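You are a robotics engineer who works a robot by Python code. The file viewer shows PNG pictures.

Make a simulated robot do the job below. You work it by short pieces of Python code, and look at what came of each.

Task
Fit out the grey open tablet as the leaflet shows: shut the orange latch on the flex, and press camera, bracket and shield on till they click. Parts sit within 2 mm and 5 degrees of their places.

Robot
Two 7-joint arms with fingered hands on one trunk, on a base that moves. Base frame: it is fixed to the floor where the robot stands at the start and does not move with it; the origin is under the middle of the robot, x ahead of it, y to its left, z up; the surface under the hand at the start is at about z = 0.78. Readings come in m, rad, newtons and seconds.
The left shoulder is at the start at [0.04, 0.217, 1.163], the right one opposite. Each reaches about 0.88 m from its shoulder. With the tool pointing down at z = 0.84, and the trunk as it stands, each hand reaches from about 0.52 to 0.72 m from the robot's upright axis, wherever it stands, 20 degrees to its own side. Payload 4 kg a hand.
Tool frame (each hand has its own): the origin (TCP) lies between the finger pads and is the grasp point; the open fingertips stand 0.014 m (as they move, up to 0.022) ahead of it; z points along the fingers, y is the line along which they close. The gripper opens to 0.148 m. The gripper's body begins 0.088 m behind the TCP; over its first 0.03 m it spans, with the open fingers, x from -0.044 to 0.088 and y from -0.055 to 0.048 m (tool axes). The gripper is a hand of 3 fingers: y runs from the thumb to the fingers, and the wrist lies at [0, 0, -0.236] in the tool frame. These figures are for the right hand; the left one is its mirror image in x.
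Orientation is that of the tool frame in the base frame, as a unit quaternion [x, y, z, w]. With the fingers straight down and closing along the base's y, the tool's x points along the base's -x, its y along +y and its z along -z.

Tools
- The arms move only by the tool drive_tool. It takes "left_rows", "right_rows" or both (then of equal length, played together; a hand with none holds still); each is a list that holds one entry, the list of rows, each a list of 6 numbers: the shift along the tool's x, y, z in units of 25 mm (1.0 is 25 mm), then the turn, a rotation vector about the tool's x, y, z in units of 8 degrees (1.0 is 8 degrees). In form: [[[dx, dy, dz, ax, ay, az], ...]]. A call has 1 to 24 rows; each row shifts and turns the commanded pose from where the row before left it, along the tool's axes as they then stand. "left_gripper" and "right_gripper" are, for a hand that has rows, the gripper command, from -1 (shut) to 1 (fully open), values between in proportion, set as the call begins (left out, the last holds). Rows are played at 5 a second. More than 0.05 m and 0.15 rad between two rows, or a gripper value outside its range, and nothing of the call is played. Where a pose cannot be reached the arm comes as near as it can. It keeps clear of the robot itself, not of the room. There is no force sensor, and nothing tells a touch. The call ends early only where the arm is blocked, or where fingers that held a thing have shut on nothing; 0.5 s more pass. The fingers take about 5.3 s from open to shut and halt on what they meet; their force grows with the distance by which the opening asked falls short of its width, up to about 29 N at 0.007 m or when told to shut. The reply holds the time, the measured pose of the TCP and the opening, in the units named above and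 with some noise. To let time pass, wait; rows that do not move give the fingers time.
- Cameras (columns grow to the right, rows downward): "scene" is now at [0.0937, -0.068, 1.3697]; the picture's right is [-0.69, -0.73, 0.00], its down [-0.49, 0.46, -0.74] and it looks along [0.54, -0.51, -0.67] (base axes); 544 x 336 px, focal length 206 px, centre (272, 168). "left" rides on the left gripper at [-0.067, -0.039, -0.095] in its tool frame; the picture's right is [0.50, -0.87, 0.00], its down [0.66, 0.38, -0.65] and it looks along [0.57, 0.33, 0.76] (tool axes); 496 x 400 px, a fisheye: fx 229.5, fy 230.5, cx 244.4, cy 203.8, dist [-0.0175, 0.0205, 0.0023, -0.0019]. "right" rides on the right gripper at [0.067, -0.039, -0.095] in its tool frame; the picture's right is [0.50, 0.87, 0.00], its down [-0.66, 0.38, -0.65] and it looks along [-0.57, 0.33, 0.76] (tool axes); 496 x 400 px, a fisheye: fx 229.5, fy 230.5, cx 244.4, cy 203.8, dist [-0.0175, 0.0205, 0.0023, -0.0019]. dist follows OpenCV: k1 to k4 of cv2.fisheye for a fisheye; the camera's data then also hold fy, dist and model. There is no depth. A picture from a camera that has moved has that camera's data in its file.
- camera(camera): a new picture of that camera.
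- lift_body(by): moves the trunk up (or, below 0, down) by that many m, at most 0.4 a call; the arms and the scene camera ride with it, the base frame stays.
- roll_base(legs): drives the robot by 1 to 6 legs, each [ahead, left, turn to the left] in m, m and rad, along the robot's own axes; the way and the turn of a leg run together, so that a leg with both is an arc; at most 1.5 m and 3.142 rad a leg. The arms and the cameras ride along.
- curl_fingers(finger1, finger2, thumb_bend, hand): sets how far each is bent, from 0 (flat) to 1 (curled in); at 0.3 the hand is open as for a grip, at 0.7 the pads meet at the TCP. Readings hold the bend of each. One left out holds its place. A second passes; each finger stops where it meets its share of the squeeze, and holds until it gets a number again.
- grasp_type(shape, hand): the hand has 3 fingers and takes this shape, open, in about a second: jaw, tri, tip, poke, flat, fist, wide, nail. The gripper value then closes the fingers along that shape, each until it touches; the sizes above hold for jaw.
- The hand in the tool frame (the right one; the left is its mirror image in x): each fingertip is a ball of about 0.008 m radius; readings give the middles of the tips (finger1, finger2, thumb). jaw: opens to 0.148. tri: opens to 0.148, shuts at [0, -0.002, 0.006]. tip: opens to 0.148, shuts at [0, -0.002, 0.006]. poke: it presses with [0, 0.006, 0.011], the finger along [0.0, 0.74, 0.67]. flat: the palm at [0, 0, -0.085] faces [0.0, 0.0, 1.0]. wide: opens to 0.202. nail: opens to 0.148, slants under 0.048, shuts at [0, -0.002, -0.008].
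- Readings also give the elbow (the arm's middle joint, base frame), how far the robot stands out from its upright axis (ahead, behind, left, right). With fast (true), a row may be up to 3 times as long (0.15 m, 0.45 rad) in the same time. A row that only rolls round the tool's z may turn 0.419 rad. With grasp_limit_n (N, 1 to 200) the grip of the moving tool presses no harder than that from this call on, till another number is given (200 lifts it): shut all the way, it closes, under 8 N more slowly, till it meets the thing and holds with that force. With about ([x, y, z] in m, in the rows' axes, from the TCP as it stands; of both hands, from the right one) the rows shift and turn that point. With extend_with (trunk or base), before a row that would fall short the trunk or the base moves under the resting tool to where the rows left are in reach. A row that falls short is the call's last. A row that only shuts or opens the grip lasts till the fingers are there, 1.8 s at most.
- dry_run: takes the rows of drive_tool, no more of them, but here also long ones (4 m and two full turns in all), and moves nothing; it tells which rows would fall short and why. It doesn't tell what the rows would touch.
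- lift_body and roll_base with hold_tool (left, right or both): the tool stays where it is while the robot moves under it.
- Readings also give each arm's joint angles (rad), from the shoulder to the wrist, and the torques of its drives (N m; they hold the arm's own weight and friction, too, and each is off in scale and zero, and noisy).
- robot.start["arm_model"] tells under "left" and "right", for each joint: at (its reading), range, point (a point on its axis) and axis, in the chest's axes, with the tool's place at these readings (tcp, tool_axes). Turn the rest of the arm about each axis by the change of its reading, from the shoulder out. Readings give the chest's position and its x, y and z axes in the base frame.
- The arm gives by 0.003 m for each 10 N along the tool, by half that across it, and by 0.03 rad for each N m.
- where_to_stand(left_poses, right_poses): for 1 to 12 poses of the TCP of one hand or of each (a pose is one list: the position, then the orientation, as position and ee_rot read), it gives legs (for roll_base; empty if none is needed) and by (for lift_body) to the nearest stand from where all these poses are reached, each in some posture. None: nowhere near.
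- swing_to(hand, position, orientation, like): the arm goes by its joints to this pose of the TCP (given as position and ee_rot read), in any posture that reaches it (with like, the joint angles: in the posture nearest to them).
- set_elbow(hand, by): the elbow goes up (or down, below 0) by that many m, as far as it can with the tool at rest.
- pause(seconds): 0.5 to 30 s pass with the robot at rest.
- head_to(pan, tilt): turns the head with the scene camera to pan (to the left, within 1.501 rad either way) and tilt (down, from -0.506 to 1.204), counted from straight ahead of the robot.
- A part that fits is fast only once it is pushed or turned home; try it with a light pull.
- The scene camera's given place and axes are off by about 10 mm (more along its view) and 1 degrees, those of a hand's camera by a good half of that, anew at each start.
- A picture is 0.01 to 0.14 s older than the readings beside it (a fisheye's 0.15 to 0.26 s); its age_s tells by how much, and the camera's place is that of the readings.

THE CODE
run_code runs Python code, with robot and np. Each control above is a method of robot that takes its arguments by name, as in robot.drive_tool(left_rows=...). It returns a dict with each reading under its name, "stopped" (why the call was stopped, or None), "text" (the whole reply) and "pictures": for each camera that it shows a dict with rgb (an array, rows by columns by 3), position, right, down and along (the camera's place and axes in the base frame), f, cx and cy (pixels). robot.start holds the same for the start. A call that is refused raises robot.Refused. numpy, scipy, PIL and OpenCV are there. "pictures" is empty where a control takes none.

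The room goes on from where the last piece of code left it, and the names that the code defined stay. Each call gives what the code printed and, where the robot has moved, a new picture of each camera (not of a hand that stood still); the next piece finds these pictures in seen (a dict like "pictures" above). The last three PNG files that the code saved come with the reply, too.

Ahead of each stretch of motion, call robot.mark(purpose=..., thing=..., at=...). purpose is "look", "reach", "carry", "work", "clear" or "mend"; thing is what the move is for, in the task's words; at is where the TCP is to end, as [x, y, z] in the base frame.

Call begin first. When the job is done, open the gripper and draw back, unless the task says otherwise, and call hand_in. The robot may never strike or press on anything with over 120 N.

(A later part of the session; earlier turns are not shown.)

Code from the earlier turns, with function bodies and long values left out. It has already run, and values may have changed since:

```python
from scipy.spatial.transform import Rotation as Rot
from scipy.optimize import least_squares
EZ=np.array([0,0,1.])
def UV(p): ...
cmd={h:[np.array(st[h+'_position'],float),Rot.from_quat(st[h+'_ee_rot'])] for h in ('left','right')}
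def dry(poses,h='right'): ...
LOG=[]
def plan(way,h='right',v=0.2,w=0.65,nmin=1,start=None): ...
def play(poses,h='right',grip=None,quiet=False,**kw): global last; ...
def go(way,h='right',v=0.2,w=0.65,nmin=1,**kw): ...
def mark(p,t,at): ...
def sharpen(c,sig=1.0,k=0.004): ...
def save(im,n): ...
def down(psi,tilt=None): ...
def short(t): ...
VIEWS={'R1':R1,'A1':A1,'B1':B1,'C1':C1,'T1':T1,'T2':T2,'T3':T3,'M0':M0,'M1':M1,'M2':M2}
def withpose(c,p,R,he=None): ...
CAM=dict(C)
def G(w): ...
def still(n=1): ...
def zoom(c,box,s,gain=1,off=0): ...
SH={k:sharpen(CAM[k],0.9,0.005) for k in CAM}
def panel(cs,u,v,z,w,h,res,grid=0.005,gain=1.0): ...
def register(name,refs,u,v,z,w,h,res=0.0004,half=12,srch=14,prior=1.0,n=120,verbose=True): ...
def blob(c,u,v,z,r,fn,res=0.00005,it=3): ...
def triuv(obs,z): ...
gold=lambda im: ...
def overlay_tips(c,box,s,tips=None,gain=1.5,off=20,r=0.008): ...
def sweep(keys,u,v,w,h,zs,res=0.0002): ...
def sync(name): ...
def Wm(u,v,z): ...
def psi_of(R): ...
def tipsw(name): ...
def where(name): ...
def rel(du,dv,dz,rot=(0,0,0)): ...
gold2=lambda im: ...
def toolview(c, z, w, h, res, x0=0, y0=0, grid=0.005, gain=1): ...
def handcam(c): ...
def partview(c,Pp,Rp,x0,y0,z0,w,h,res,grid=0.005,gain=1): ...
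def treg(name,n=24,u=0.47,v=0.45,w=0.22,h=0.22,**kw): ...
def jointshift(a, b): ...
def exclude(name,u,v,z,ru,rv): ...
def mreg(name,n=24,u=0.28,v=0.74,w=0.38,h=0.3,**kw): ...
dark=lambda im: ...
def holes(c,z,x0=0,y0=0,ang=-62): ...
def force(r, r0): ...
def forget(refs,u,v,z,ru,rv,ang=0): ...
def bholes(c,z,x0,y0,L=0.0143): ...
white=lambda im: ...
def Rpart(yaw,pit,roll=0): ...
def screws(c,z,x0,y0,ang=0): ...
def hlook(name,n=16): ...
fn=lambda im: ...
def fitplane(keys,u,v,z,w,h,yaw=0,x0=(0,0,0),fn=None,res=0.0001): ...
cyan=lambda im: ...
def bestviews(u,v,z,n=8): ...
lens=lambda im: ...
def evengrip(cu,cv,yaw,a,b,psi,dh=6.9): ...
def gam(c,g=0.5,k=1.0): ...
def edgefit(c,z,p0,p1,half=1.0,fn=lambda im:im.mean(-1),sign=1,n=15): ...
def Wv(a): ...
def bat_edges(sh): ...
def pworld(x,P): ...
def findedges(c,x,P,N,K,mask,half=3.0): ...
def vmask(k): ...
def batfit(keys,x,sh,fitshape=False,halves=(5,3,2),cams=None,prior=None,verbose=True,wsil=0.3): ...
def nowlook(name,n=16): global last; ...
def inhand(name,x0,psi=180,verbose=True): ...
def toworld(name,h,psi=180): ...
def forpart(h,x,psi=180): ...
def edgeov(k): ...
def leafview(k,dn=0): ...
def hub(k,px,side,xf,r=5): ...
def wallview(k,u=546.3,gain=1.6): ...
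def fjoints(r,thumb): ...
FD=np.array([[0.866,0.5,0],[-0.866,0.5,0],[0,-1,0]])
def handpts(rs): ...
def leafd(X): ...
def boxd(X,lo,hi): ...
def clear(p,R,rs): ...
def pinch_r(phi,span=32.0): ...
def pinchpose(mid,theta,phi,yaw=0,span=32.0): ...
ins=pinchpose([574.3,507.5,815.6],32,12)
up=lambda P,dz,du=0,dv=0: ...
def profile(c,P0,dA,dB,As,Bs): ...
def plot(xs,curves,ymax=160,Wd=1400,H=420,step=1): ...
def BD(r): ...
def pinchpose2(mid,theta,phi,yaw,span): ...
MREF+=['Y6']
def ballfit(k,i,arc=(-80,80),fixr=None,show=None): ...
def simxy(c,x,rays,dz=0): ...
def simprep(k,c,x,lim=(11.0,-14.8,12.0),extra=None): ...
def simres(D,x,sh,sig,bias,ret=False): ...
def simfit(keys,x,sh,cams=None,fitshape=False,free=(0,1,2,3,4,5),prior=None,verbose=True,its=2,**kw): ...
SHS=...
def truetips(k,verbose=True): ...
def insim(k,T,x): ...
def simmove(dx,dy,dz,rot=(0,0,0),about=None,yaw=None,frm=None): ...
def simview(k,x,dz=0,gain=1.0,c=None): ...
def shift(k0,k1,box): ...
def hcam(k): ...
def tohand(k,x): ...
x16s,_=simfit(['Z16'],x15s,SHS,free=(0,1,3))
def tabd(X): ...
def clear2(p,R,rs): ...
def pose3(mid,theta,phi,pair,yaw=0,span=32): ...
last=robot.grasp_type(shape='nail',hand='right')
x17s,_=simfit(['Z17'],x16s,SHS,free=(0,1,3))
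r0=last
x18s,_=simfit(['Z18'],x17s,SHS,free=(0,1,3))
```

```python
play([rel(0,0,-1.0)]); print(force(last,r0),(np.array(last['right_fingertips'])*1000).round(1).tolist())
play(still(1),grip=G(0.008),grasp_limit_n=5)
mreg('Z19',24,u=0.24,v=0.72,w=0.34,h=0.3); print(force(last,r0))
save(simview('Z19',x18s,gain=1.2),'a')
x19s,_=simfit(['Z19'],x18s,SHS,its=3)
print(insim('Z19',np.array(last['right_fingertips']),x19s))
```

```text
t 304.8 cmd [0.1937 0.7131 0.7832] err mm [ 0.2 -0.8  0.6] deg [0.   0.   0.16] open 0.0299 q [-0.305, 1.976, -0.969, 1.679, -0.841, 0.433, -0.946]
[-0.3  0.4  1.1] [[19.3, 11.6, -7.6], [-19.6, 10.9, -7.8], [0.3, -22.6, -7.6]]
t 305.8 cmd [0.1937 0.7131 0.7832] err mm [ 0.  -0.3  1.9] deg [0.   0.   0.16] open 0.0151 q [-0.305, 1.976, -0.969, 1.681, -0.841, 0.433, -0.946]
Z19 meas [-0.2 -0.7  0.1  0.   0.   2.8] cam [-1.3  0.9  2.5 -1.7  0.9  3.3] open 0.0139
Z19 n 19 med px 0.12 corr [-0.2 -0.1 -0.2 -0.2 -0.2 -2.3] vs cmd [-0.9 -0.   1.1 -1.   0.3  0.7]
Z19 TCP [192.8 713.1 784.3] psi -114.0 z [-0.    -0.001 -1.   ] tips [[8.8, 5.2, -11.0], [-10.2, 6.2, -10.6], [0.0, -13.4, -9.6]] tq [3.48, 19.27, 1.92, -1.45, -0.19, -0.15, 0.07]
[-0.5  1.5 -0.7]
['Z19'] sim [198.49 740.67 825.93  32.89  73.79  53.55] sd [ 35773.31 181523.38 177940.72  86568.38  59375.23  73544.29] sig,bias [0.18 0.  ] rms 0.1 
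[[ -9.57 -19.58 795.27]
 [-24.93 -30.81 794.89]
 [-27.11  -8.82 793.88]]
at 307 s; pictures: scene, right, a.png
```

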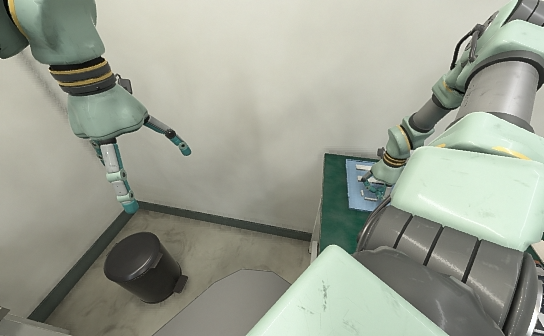

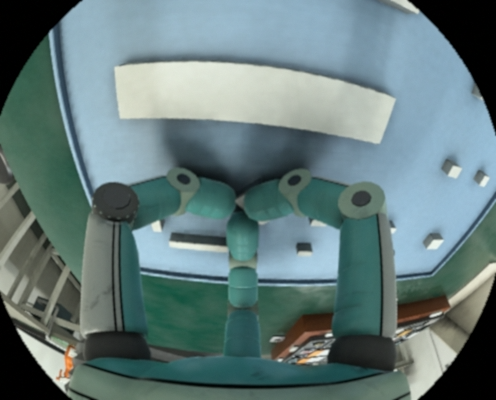

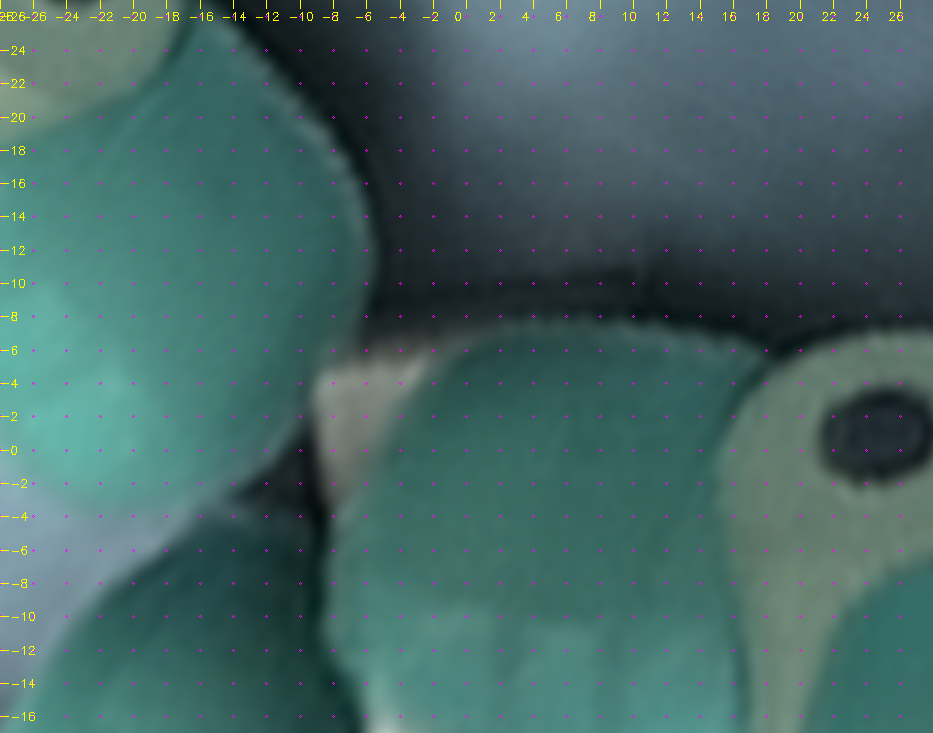

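```python
print(insim('Z19',np.array(last['right_fingertips']),x18s),last['right_bend'])
nowlook('Z20',48); CAM['Z20']=withpose(VIEWS['Z20'],CAM['Z19']['tp'],CAM['Z19']['tR']); SH['Z20']=sharpen(CAM['Z20'],0.9,0.003)
save(np.hstack([zoom(SH[k],np.array([200,165,290,255]),9,2.0,0) for k in ['Z18','Z20']]),'a')
print(LOG[-1][2]['text'][-900:])
```

```text
[[  4.57   2.39 795.27]
 [-11.21  -8.24 794.89]
 [-12.55  13.81 793.88]] [0.74, 0.74, 0.6]
Z20 meas [-0.2 -0.7  0.1  0.   0.   2.8] cam [-1.4  0.9  2.5 -1.6  0.8  3.3] open 0.0139
1.97, -0.789]
left_joint torques: [15.7, 1.66, 7.08, -1.1, 0.02, -0.04, 0.03]
left_elbow: [0.2294, 0.4048, 1.3104]
right_position: [0.6479, -0.3548, 0.7851]
right_ee_rot: [0.947, -0.32, 0.0, 0.0]
right_opening: 0.0151
right_shape: nail
right_bend: [0.72, 0.72, 0.59]
right_fingertips: [[0.0109, 0.0072, -0.0095], [-0.0124, 0.007, -0.0089], [0.0, -0.0145, -0.0088]]
right_joint angles: [-0.305, 1.976, -0.969, 1.681, -0.841, 0.433, -0.946]
right_joint torques: [4.0, 18.13, 1.17, -1.02, -0.1, 0.07, 0.0]
right_elbow: [0.5191, -0.3446, 1.2706]
right joints allow a turn about the tool's z of: [5.585, -2.269]
trunk travel left (down, up): [-0.334, 0.172]
robot x, y, heading: [0.0751, 0.0165, 0.726]
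stands out: [0.54, 0.276, 0.276, 0.741]
chest position: [0.0788, 0.0137, 1.1627]
chest axes: [[0.7479, 0.6638, -0.0033], [-0.6638, 0.7479, 0.0027], [0.0043, 0.0002, 1.0]]
head pan, tilt: [-0.759, 0.733]
at 307 s; pictures: a.png
```

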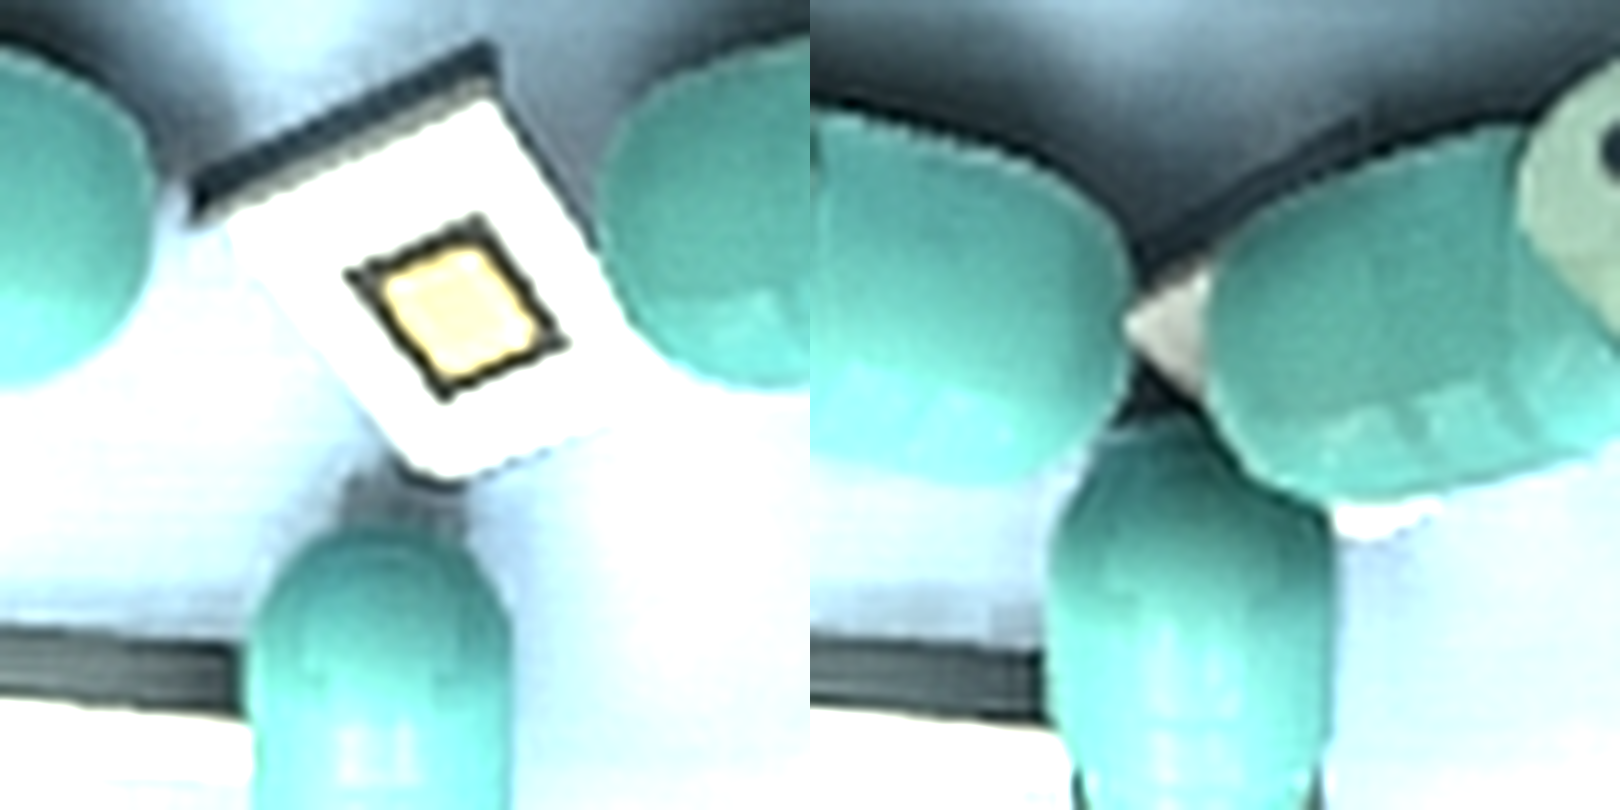

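```python
play([rel(0,0,2.5),rel(0,0,5.5)])
mreg('Z21',32,u=0.24,v=0.72,w=0.34,h=0.3)
print(insim('Z21',np.array(last['right_fingertips']),x18s),last['right_bend'])
save(np.hstack([zoom(SH[k],np.array([200,165,290,255]),9,2.0,0) for k in ['Z20','Z21']]),'a')
```

```text
t 307.5 cmd [0.1937 0.7131 0.7887] err mm [ 0.3 -1.3  1.3] deg [0.   0.   0.16] open 0.0079 q [-0.293, 1.986, -0.981, 1.688, -0.836, 0.438, -0.953]
Z21 meas [ 0.2 -0.9  1.3  0.   0.   2.8] cam [-1.6  0.6  1.4  0.7  2.1  3.1] open 0.0079
Z21 n 17 med px 0.08 corr [-0.7  0.2 -0.5 -0.1 -0.1 -1.4] vs cmd [-1.4  0.1  0.9  0.3  1.   1.5]
Z21 TCP [192.3 713.2 789.6] psi -113.9 z [-0.001  0.    -1.   ] tips [[11.1, 6.2, -8.2], [-9.8, 5.8, -8.5], [0.2, -11.6, -7.4]] tq [3.72, 18.79, 1.45, -1.37, -0.15, -0.14, 0.04]
[[  6.72   3.04 797.8 ]
 [-11.4   -7.39 798.11]
 [-11.8   12.67 797.02]] [0.72, 0.73, 0.61]
at 308 s; pictures: scene, right, a.png
```

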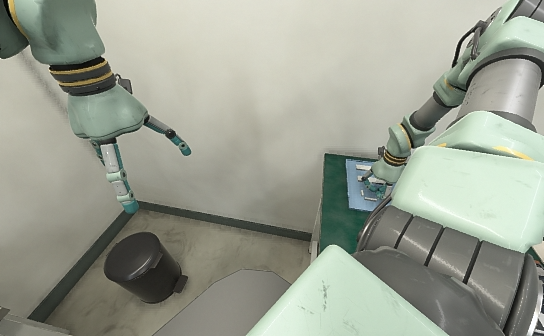

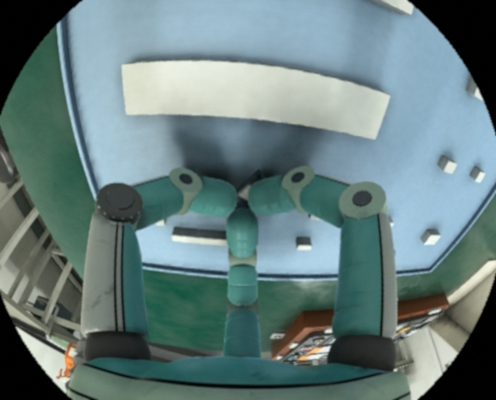

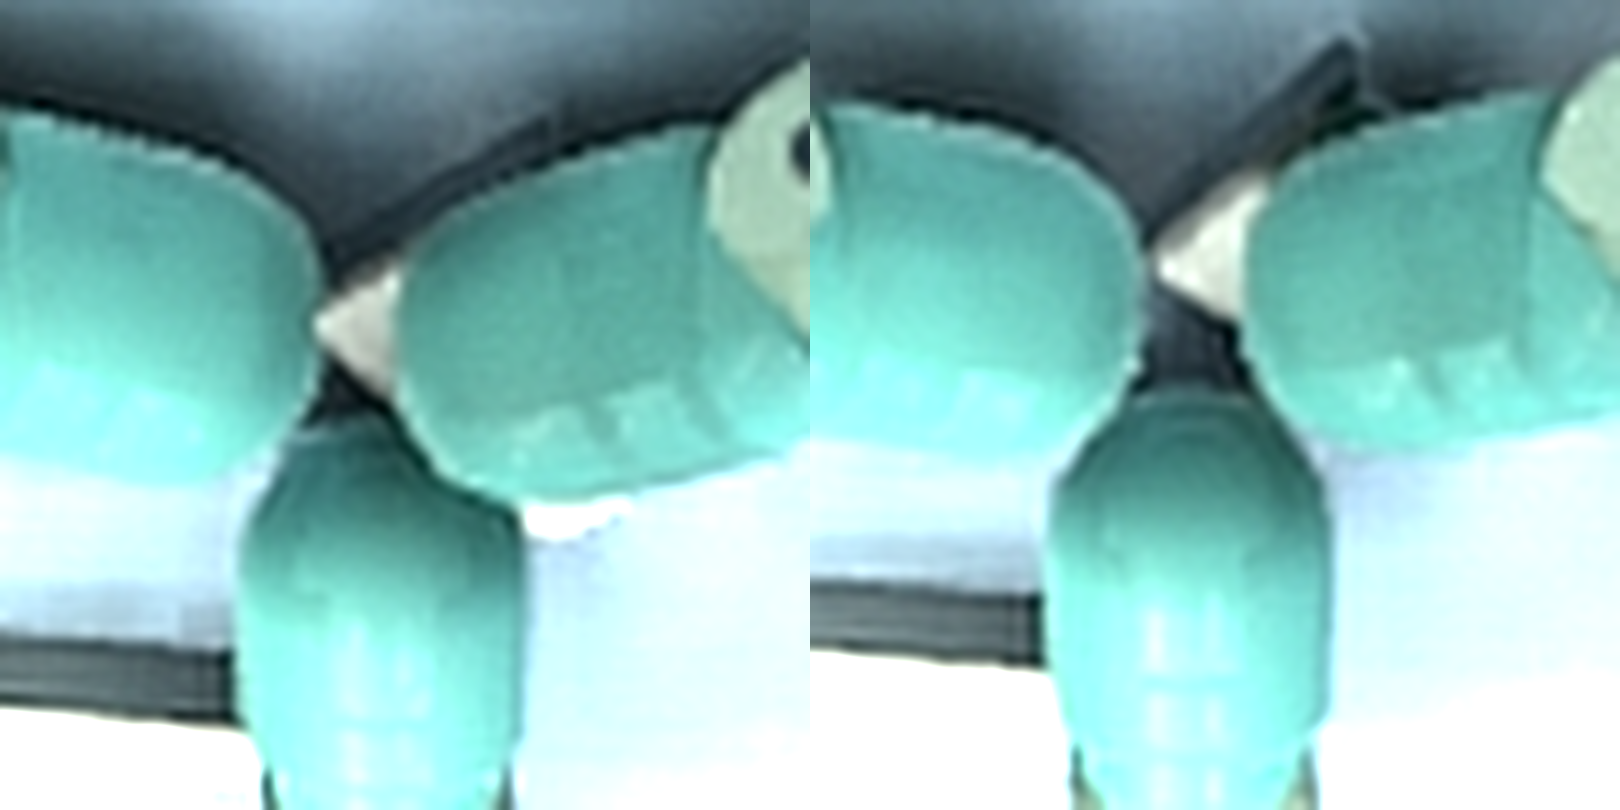

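```python
sync('Z21')
play([rel(0,0,1),rel(0,0,2),rel(0,0,3),rel(0,0,3)],grip=G(0.028))
mreg('Z22',32,u=0.24,v=0.72,w=0.34,h=0.3)
g=np.array(blob(SH['Z22'],0.205,0.709,0.786,0.007,gold,it=5))*1000; print(g)
x22s,_=simfit(['Z22'],[*g,785.91,45,2.43,0.13],SHS,free=(0,1,3),its=3)
save(panel(['Z22'],0.2,0.715,0.7916,0.13,0.11,0.00013,0.01),'a')
print('plinth',sweep(['Z22','Z8','Y6'],0.128,0.762,0.02,0.03,np.arange(0.789,0.795,0.0002)))
```

```text
t 308.9 cmd [0.1923 0.7132 0.7926] err mm [ 1.4 -0.7 -0.2] deg [-0.02 -0.06 -0.04] open 0.0274 q [-0.286, 1.991, -0.983, 1.688, -0.834, 0.443, -0.956]
Z22 meas [ 1.4 -0.6 -0.1 -0.3 -1.   1.3] cam [-0.9 -0.  -0.7 -0.1 -0.8  1.2] open 0.0275
Z22 n 28 med px 0.18 corr [ 0.3  0.6 -0.7 -0.5  0.1 -1.9] vs cmd [ 0.5  0.2 -1.1 -0.7 -0.8 -0.7]
Z22 TCP [192.9 713.4 791.5] psi -114.0 z [-0. -0. -1.] tips [[19.5, 10.3, -8.8], [-19.6, 11.5, -8.5], [0.2, -22.1, -8.2]] tq [3.46, 19.14, 1.92, -1.89, -0.15, -0.16, 0.0]
[204.4289 712.7487]
['Z22'] sim [206.5  712.83 785.91  53.39   2.43   0.13] sd [0.03 0.02 0.3 ] sig,bias [ 0.98 -0.05] rms 2.4 
plinth (np.float64(0.791), np.float64(0.538))
at 309 s; pictures: scene, right, a.png
```

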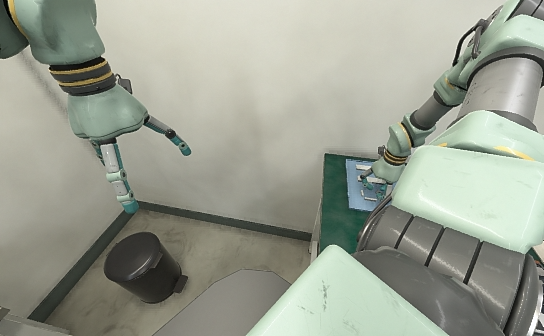

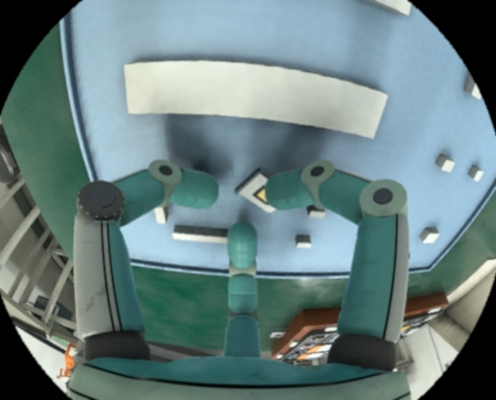

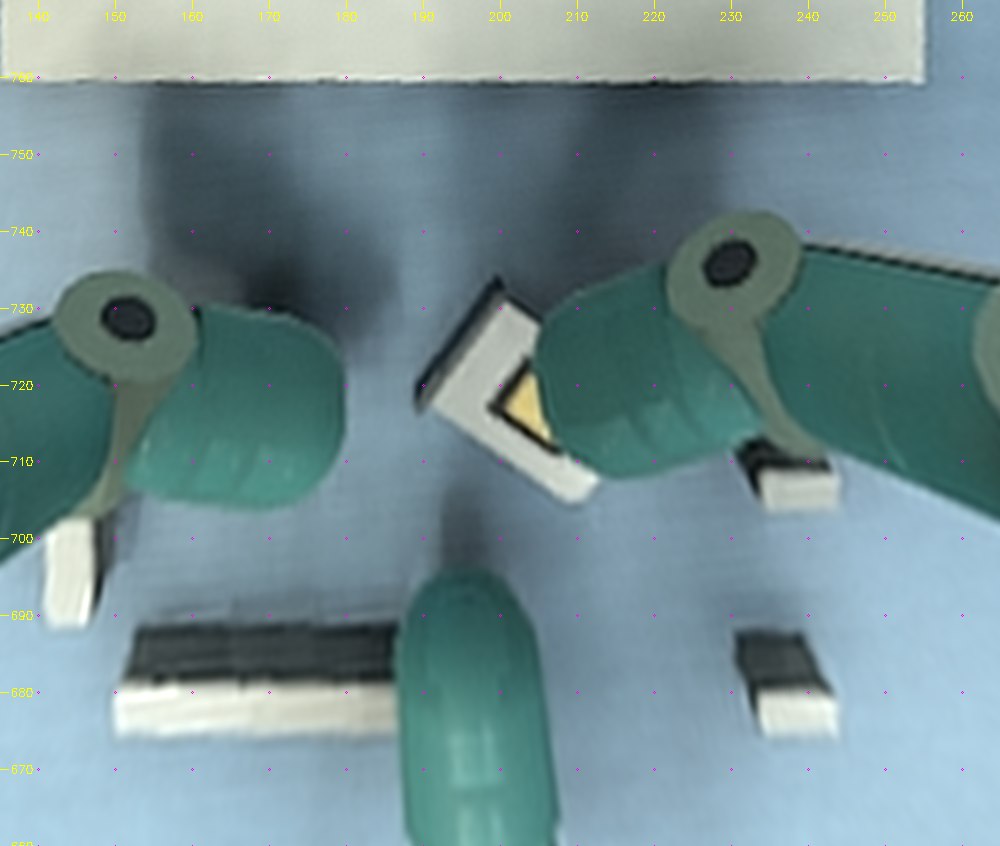

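```python
sync('Z22'); r0=last
def simpt(x,xs,ys,z): return Wm(x[0],x[1],z)+Rpart(x[3],0,0).apply(Wm(xs,ys,0))
tp=simpt(x22s,-0.35,23.6,783.0); Rg=down(180+x22s[3]+2.0); print(UV(tp))
mark('reach','SIM tray',tp)
go([(tp+Wm(0,0,7.5),Rg),(tp,Rg)],v=0.03,grip=G(0.0262))
mreg('Z23',32,u=0.24,v=0.72,w=0.34,h=0.3); print(force(last,r0))
x23s,_=simfit(['Z23'],x22s,SHS,free=(0,1,3)); simfit(['Z23'],x23s,SHS)
print(insim('Z23',np.array(last['right_fingertips']),x23s))
save(simview('Z23',x23s,gain=1.3),'a')
```

```text
[0.1873 0.7266 0.783 ]
t 310.7 cmd [0.1873 0.7266 0.783 ] err mm [ 1.8 -3.2  3.2] deg [ 0.23 -0.04  0.32] open 0.0268 q [-0.393, 1.979, -0.897, 1.632, -0.754, 0.452, -0.834]
Z23 meas [ 1.8 -3.1  3.1  2.  -0.4  5.5] cam [-0.3 -0.5  3.3 -1.6  2.9  4.9] open 0.0268
Z23 n 16 med px 0.14 corr [-0.8  0.8 -0.8 -0.1 -0.1  1. ] vs cmd [-0.  -1.   2.4  0.1  1.2  6.2]
Z23 TCP [187.3 725.6 785.4] psi -124.3 z [-0.001  0.    -1.   ] tips [[17.5, 10.3, -8.7], [-18.1, 10.9, -7.9], [0.7, -21.1, -8.3]] tq [5.18, 16.75, 1.84, -1.67, -0.02, -0.22, 0.0]
[ 2.1 -2.1  6.4]
['Z23'] sim [205.96 712.09 785.91  53.99   2.43   0.13] sd [0.02 0.03 0.31] sig,bias [ 0.92 -0.08] rms 3.1 
['Z23'] sim [205.95 711.86 785.67  54.94   1.28  -0.17] sd [0.05 0.45 0.47 0.49 0.44 0.56] sig,bias [ 0.91 -0.08] rms 2.8 
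[[ 17.77  13.25 794.06]
 [-17.8   11.57 793.28]
 [  0.01  44.12 793.7 ]]
at 311 s; pictures: scene, right, a.png
```

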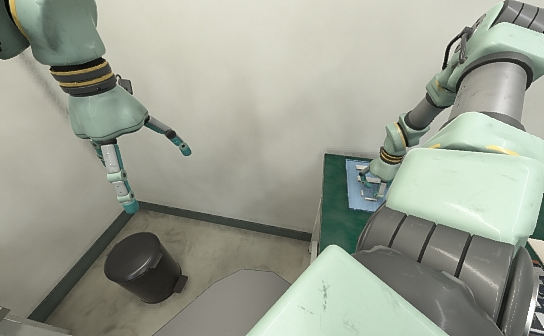

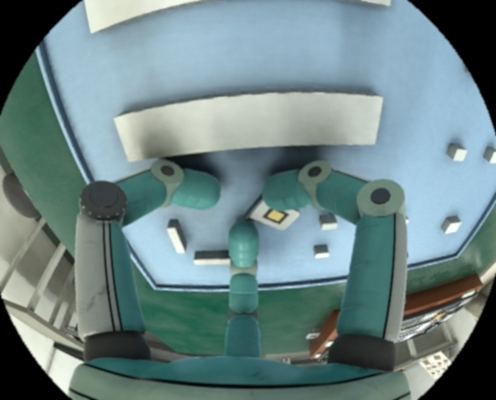

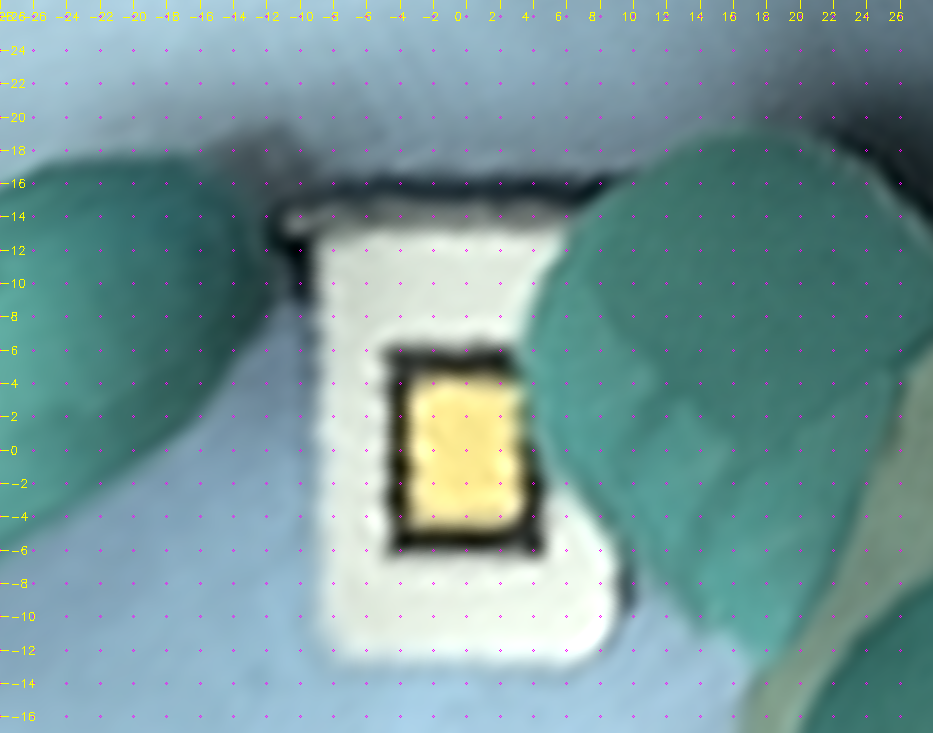

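```python
play([simmove(0,0.3,0,(0,0,-0.8),yaw=54,about=[0,0.0095,0])]*2,grip=G(0.0232))
mreg('Z24',32,u=0.24,v=0.72,w=0.34,h=0.3); print(force(last,r0))
x24s,_=simfit(['Z24'],x23s,SHS,free=(0,1,3)); simfit(['Z24'],x24s,SHS)
print(insim('Z24',np.array(last['right_fingertips']),x24s))
save(simview('Z24',x24s,gain=1.3),'a')
```

```text
t 312.2 cmd [0.1872 0.7269 0.783 ] err mm [ 0.3 -0.5  0.4] deg [ 0.11 -0.02  0.6 ] open 0.0221 q [-0.396, 1.977, -0.89, 1.625, -0.754, 0.459, -0.831]
Z24 meas [ 0.4 -0.4  0.4  2.  -0.4 11.4] cam [ 0.3 -0.5  2.  -1.9  2.   9.2] open 0.023
Z24 n 18 med px 0.2 corr [ 1.  -0.3 -0.5  0.4 -0.3 -0.5] vs cmd [ 1.4 -0.8  0.7  0.4  0.5  9.8]
Z24 TCP [188.6 726.2 783.7] psi -124.9 z [-0.  0. -1.] tips [[16.5, 10.0, -8.4], [-16.5, 10.2, -7.8], [0.0, -21.1, -8.0]] tq [4.65, 17.89, 1.66, -1.91, -0.12, -0.03, 0.04]
[ 0.9 -1.3  3.4]
['Z24'] sim [205.41 714.01 785.91  54.22   2.43   0.13] sd [0.02 0.02 0.31] sig,bias [ 0.92 -0.1 ] rms 3.0 
['Z24'] sim [205.43 713.66 785.55  54.14   2.7   -0.01] sd [0.04 0.43 0.45 0.46 0.4  0.5 ] sig,bias [ 0.91 -0.12] rms 3.0 
[[ 16.67  11.03 792.08]
 [-16.32  10.3  791.48]
 [ -0.33  41.86 791.7 ]]
at 313 s; pictures: scene, right, a.png
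```

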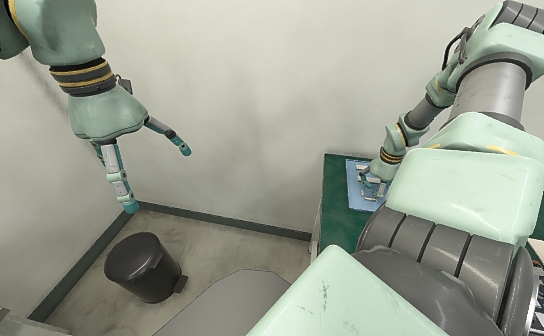

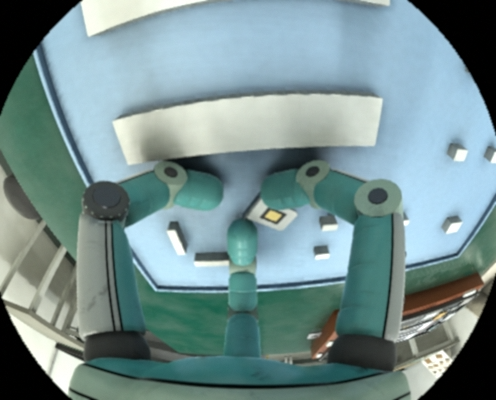

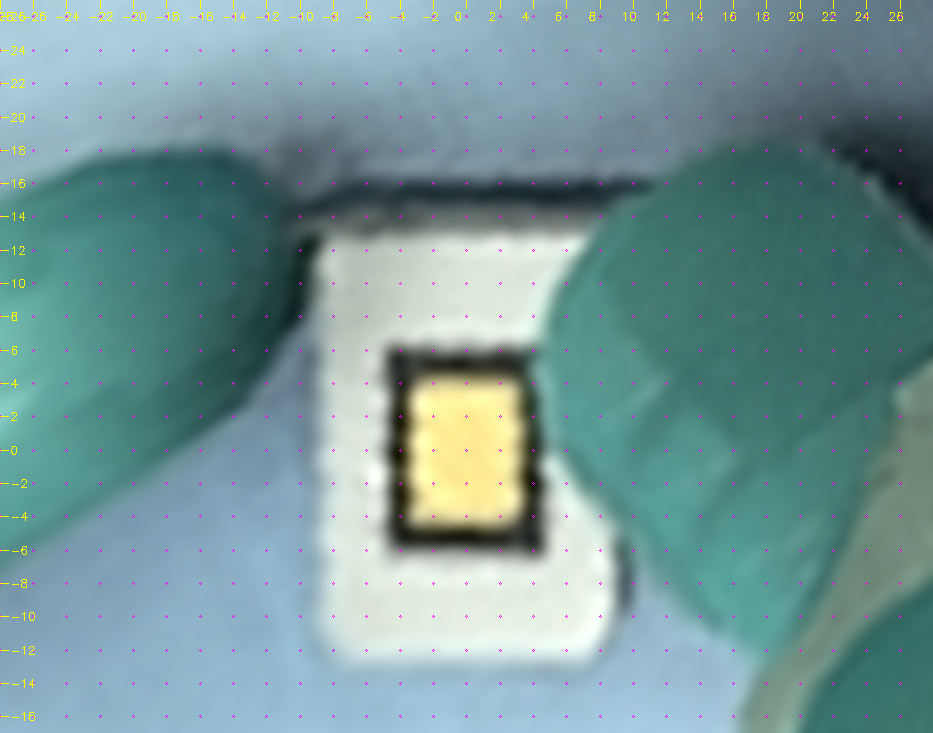

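```python
cmd['right']=[cmd['right'][0]*0.5+CAM['Z24']['tp']*0.5,cmd['right'][1]]
play([simmove(0,0,0.6,yaw=54),simmove(0,1.8,0.9,yaw=54),simmove(0,3.4,0.7,yaw=54),simmove(0,3.4,-0.2,yaw=54)],grip=G(0.0268))
mreg('Z25',32,u=0.24,v=0.72,w=0.34,h=0.3); print(force(last,r0))
x25s,_=simfit(['Z25'],x24s,SHS,free=(0,1,3)); simfit(['Z25'],x25s,SHS)
print(insim('Z25',np.array(last['right_fingertips']),x25s))
save(simview('Z25',x25s,gain=1.3),'a')
```

```text
t 314.2 cmd [0.1851 0.7285 0.7831] err mm [-0.3 -1.5  1.5] deg [0.   0.   0.24] open 0.0266 q [-0.41, 1.977, -0.873, 1.621, -0.757, 0.464, -0.82]
Z25 meas [-0.4 -1.4  1.3  2.3  1.6  2.4] cam [-2.1 -0.1  1.5  0.4  1.1  1.6] open 0.0264
Z25 n 21 med px 0.15 corr [ 0.4  0.6 -0.6  0.  -1.7  0.3] vs cmd [-0.8 -0.2  0.8  1.4 -0.3  2.3]
Z25 TCP [184.3 728.3 784. ] psi -125.3 z [ 0.     0.001 -1.   ] tips [[17.7, 11.5, -8.8], [-19.5, 11.3, -7.8], [-0.4, -22.2, -7.8]] tq [4.37, 17.29, 2.15, -1.81, -0.09, -0.24, 0.02]
[ 1.7 -2.   5.5]
['Z25'] sim [204.7  714.09 785.91  54.35   2.43   0.13] sd [0.02 0.02 0.25] sig,bias [ 0.91 -0.09] rms 3.6 
['Z25'] sim [204.75 713.67 785.47  54.56   1.94   0.51] sd [0.05 0.4  0.42 0.39 0.36 0.41] sig,bias [ 0.91 -0.09] rms 3.6 
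[[ 17.48  13.46 792.77]
 [-19.71  13.42 791.72]
 [ -0.83  47.04 791.77]]
at 315 s; pictures: scene, right, a.png
```

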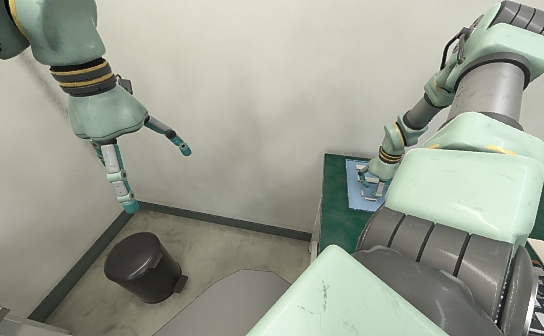

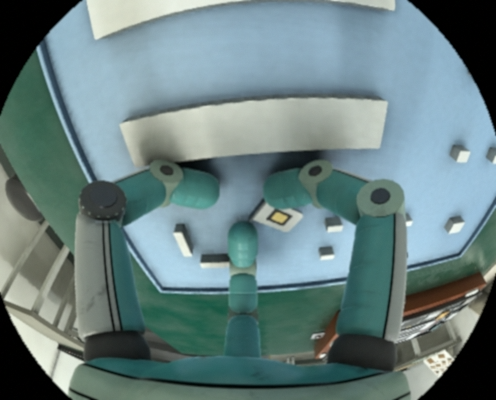

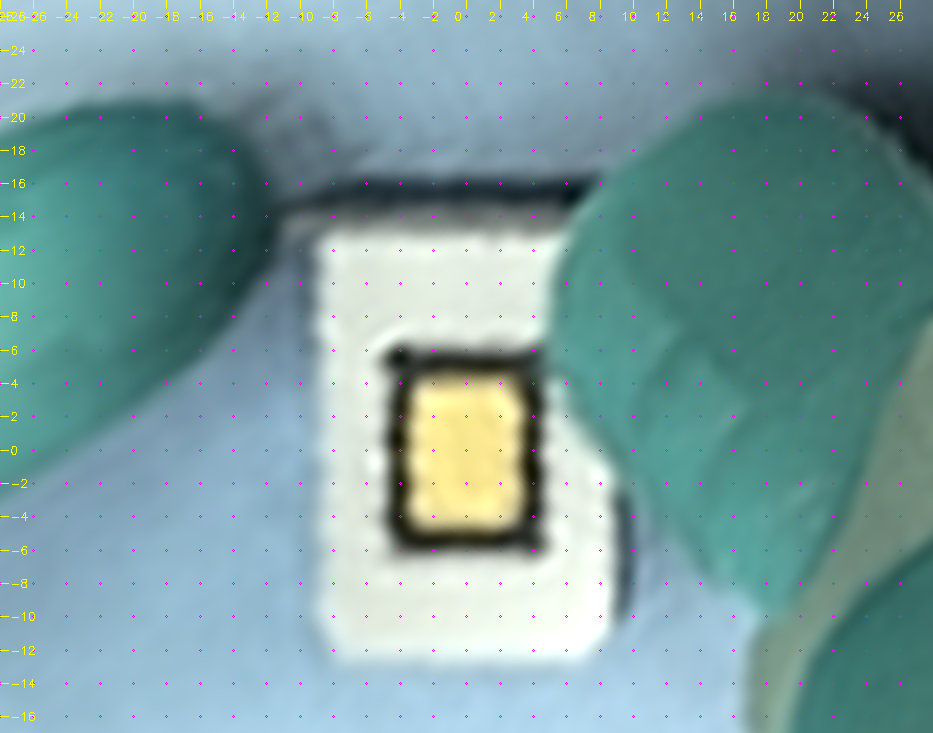

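```python
play([simmove(0.3,0.3,-0.2,yaw=54)],grip=G(0.014),grasp_limit_n=5)
mreg('Z26',32,u=0.24,v=0.72,w=0.34,h=0.3); print(force(last,r0))
x26s,_=simfit(['Z26'],x25s,SHS,free=(0,1,3),its=3); f26,_=simfit(['Z26'],x26s,SHS)
print(insim('Z26',np.array(last['right_fingertips']),x26s))
save(simview('Z26',x26s,gain=1.3),'a')
```

```text
t 319.8 cmd [0.1851 0.729  0.7829] err mm [-0.2 -1.7  1.2] deg [0.38 0.16 0.14] open 0.0203 q [-0.412, 1.977, -0.873, 1.623, -0.756, 0.456, -0.813]
Z26 meas [-0.2 -1.7  1.2  6.6  2.8  2.4] cam [-1.4 -0.7  2.7  3.7  1.7  1.9] open 0.0203
Z26 n 13 med px 0.09 corr [-0.2  0.9 -0.8 -0.1 -0.8  0.4] vs cmd [-1.  -0.4  1.1  5.1  1.4  2.5]
Z26 TCP [184.  728.6 784.1] psi -125.3 z [-0.001  0.005 -1.   ] tips [[15.1, 7.5, -8.8], [-15.3, 7.5, -9.1], [0.4, -16.1, -9.7]] tq [4.74, 17.72, 1.95, -1.5, -0.1, -0.15, -0.04]
[ 1.7 -0.7  3.3]
['Z26'] sim [205.27 715.69 785.91  51.37   2.43   0.13] sd [0.09 0.17 1.07] sig,bias [3.8  0.74] rms 14.9 
['Z26'] sim [203.87 708.06 776.86  62.04  -9.06  -5.88] sd [0.24 1.51 1.54 1.25 1.4  1.4 ] sig,bias [ 1.02 -0.23] rms 15.6 
[[ 12.3   18.03 792.91]
 [-18.04  16.24 793.11]
 [ -3.76  40.72 793.86]]
at 321 s; pictures: scene, right, a.png
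```

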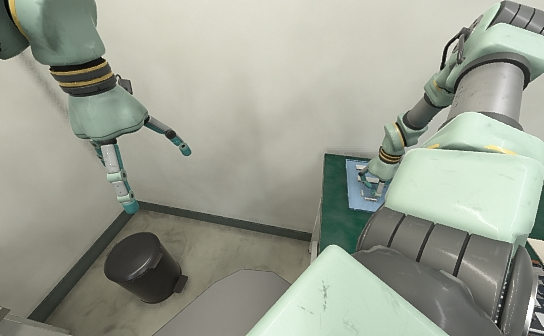

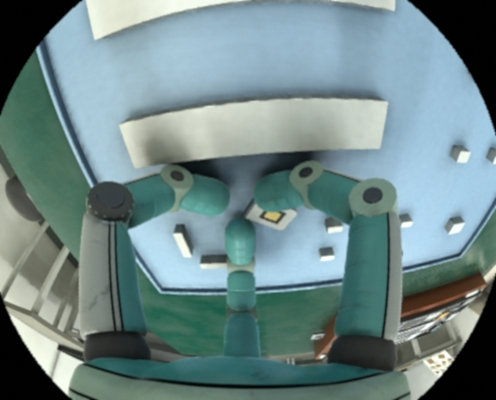

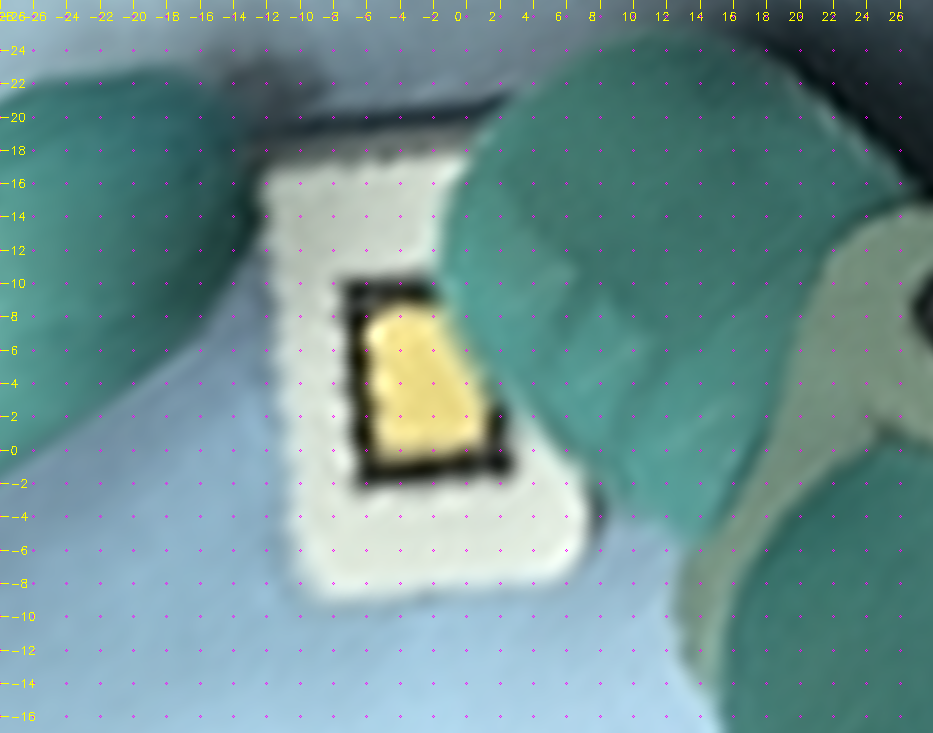

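```python
g=UV(simpt(x26s,-2.4,4.3,0))*1000
x26s,_=simfit(['Z26'],[g[0],g[1],785.91,55,2.43,0.13],SHS,free=(0,1,3)); f26,_=simfit(['Z26'],x26s,SHS)
print(insim('Z26',np.array(last['right_fingertips']),f26))
mark('carry','SIM tray',Wm(144.5,722,792))
play([rel(0,0,3),rel(0,0,7)])
mreg('Z27',32,u=0.24,v=0.72,w=0.34,h=0.3)
RH=Rpart(-55,0,0)*CAM['Z26']['tR']; s26=tohand('Z26',f26); print(s26.round(2))
save(np.hstack([simview(k,s26,c=withpose(SH[k],np.zeros(3),RH),gain=1.3)[:,100:800] for k in ['Z26','Z27']]),'a')
s27,_=simfit(['Z27'],s26,SHS,cams=[hcam('Z27')])
```

```text
['Z26'] sim [200.49 716.37 785.91  56.19   2.43   0.13] sd [0.03 0.03 0.33] sig,bias [ 0.87 -0.17] rms 3.4 
['Z26'] sim [200.4  716.44 785.98  57.43   0.58  -0.46] sd [0.04 0.51 0.52 0.52 0.57 0.74] sig,bias [ 0.89 -0.12] rms 3.0 
[[ 16.12  12.12 792.91]
 [-14.24  13.55 793.11]
 [  2.55  36.38 793.86]]
t 322.0 cmd [0.1851 0.729  0.7899] err mm [ 0.5 -0.6 -0.2] deg [ 0.34 -0.07  0.14] open 0.0199 q [-0.391, 1.991, -0.892, 1.634, -0.749, 0.461, -0.822]
Z27 meas [ 0.5 -0.5 -0.2  5.9 -1.1  2.4] cam [-1.4  0.   0.5  3.2  1.8  2.1] open 0.0199
Z27 n 19 med px 0.19 corr [-0.2 -0.1  0.2 -1.  -1.7 -0.8] vs cmd [-0.6 -0.3  0.3  3.6 -1.4  1.4]
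Z27 TCP [184.4 728.6 790.3] psi -125.3 z [ 0.001  0.004 -1.   ] tips [[15.1, 7.5, -8.8], [-15.3, 7.5, -9.1], [0.4, -16.1, -9.7]] tq [4.82, 18.73, 1.82, -1.63, -0.07, -0.08, 0.08]
[ -0.56 -20.4    1.89   2.43   0.58  -0.46]
['Z27'] sim [ -0.42 -19.71   3.82   1.34  -7.94   0.27] sd [0.3  0.24 0.4  0.56 0.66 0.55] sig,bias [ 0.94 -0.1 ] rms 4.3
at 323 s; pictures: scene, right, a.png
```

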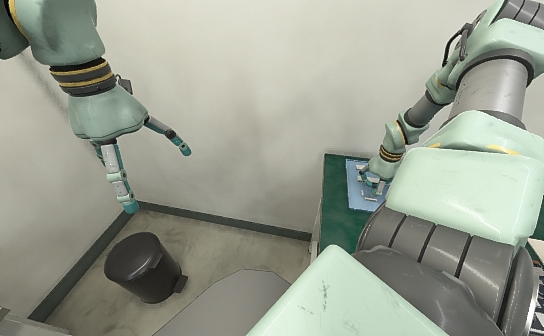

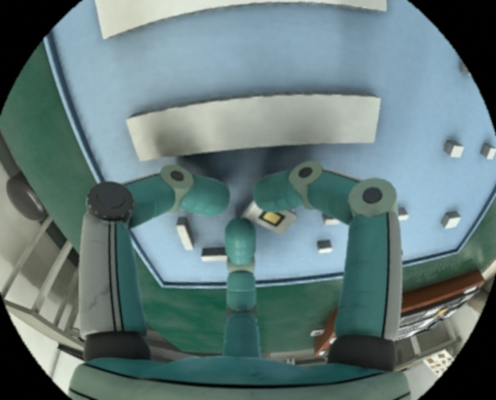

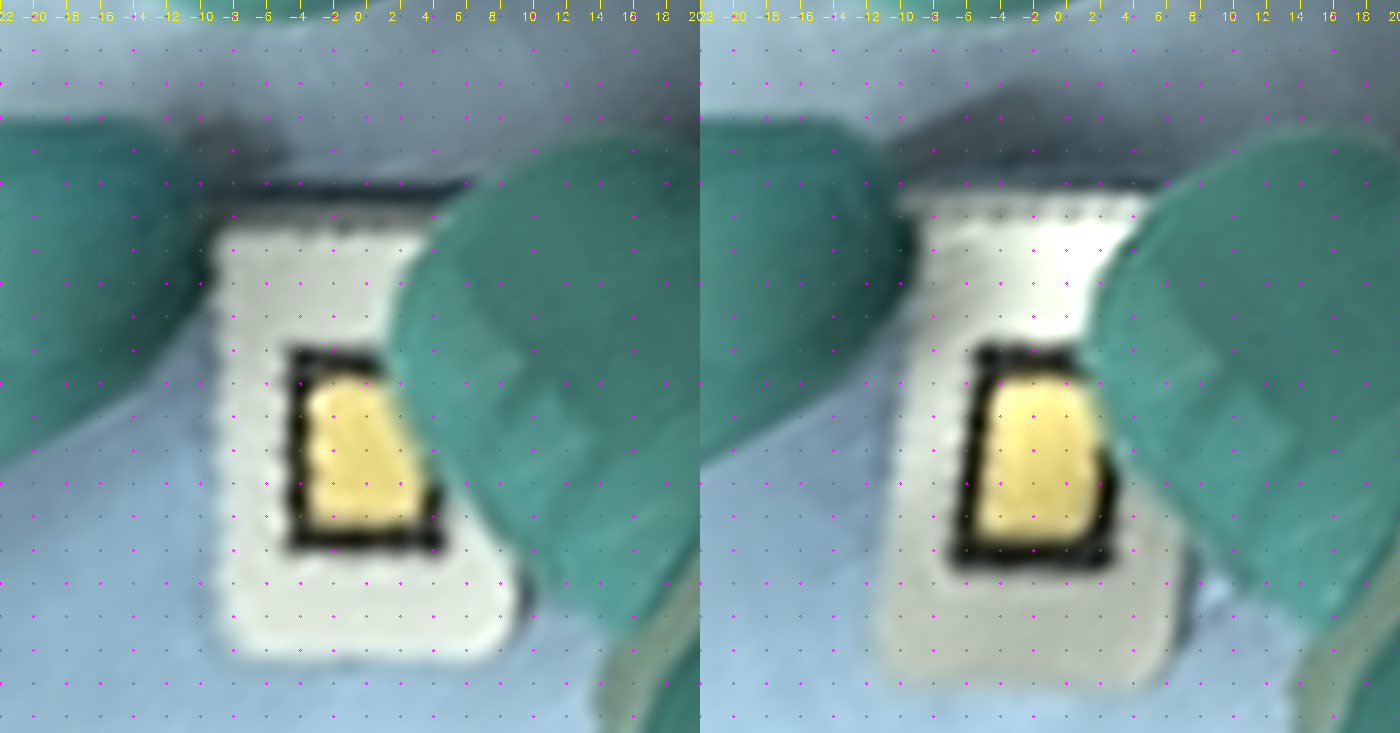

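```python
def forsim(h,x):
    Rr=Rpart(*x[3:6])*Rpart(*h[3:6]).inv(); return Wm(*x[:3])-Rr.apply(Wm(*h[:3])),Rr*RH
def simworld(k,h):
    c=CAM[k]; Rr=c['tR']*RH.inv(); p=c['tp']+Rr.apply(Wm(*h[:3])); Rp=Rr*Rpart(*h[3:6])
    return np.r_[UV(p)*1000,least_squares(lambda a:(Rpart(*a).inv()*Rp).as_rotvec(),[psi_of(Rp*down(0)),0,0]).x]
sync('Z27'); forget(MREF,199,714,786,13,18,37)
tg=forsim(s27,[144.5,699.5,797.5,0,-2,0]); print(UV(tg[0]))
ps=plan([(cmd['right'][0]+Wm(-4,0,7),None),tg],v=0.06); print(len(ps),short(dry(ps)))
play(ps)
mreg('Z28',32,u=0.24,v=0.72,w=0.34,h=0.3)
s28,_=simfit(['Z28'],s27,SHS,cams=[hcam('Z28')]); print(simworld('Z28',s28).round(2))
save(np.hstack([simview('Z28',s28,c=withpose(SH['Z28'],np.zeros(3),RH),gain=1.3)[:700,100:800],panel(['Z28'],0.1445,0.70,0.7914,0.042,0.042,0.00006)[:700]]),'a')
```

```text
[0.1454 0.7195 0.7957]
10 every row is in reach
t 327.9 cmd [0.1454 0.7195 0.7957] err mm [ 1.3 -1.6 -0.1] deg [ 0.15  0.07 -0.04] open 0.0199 q [-0.635, 2.157, -0.803, 1.827, -0.26, 0.11, 0.012]
Z28 meas [ 1.2 -1.1  0.1  2.6  1.   2.1] cam [ 0.  -0.2  2.4  1.8  5.1  2.8] open 0.0199
Z28 n 5 med px 0.14 corr [ 0.7 -0.1 -0.3  0.3 -1.2  0.2] vs cmd [ 1.3 -0.7  0.9  2.5  1.8  2.6]
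Z28 TCP [146.7 718.8 796.6] psi 178.6 z [ 0.006  0.11  -0.994] tips [[15.1, 7.5, -8.8], [-15.3, 7.5, -9.1], [0.4, -16.1, -9.7]] tq [6.79, 14.16, 0.3, -1.5, -0.1, -0.22, 0.03]
['Z28'] sim [ -0.34 -19.51   4.03   2.4   -8.98  -1.14] sd [0.23 0.2  0.32 0.33 0.41 0.36] sig,bias [ 0.93 -0.06] rms 3.9 
[145.97 698.96 798.56   1.2   -2.91  -1.41]
at 329 s; pictures: scene, right, a.png
```

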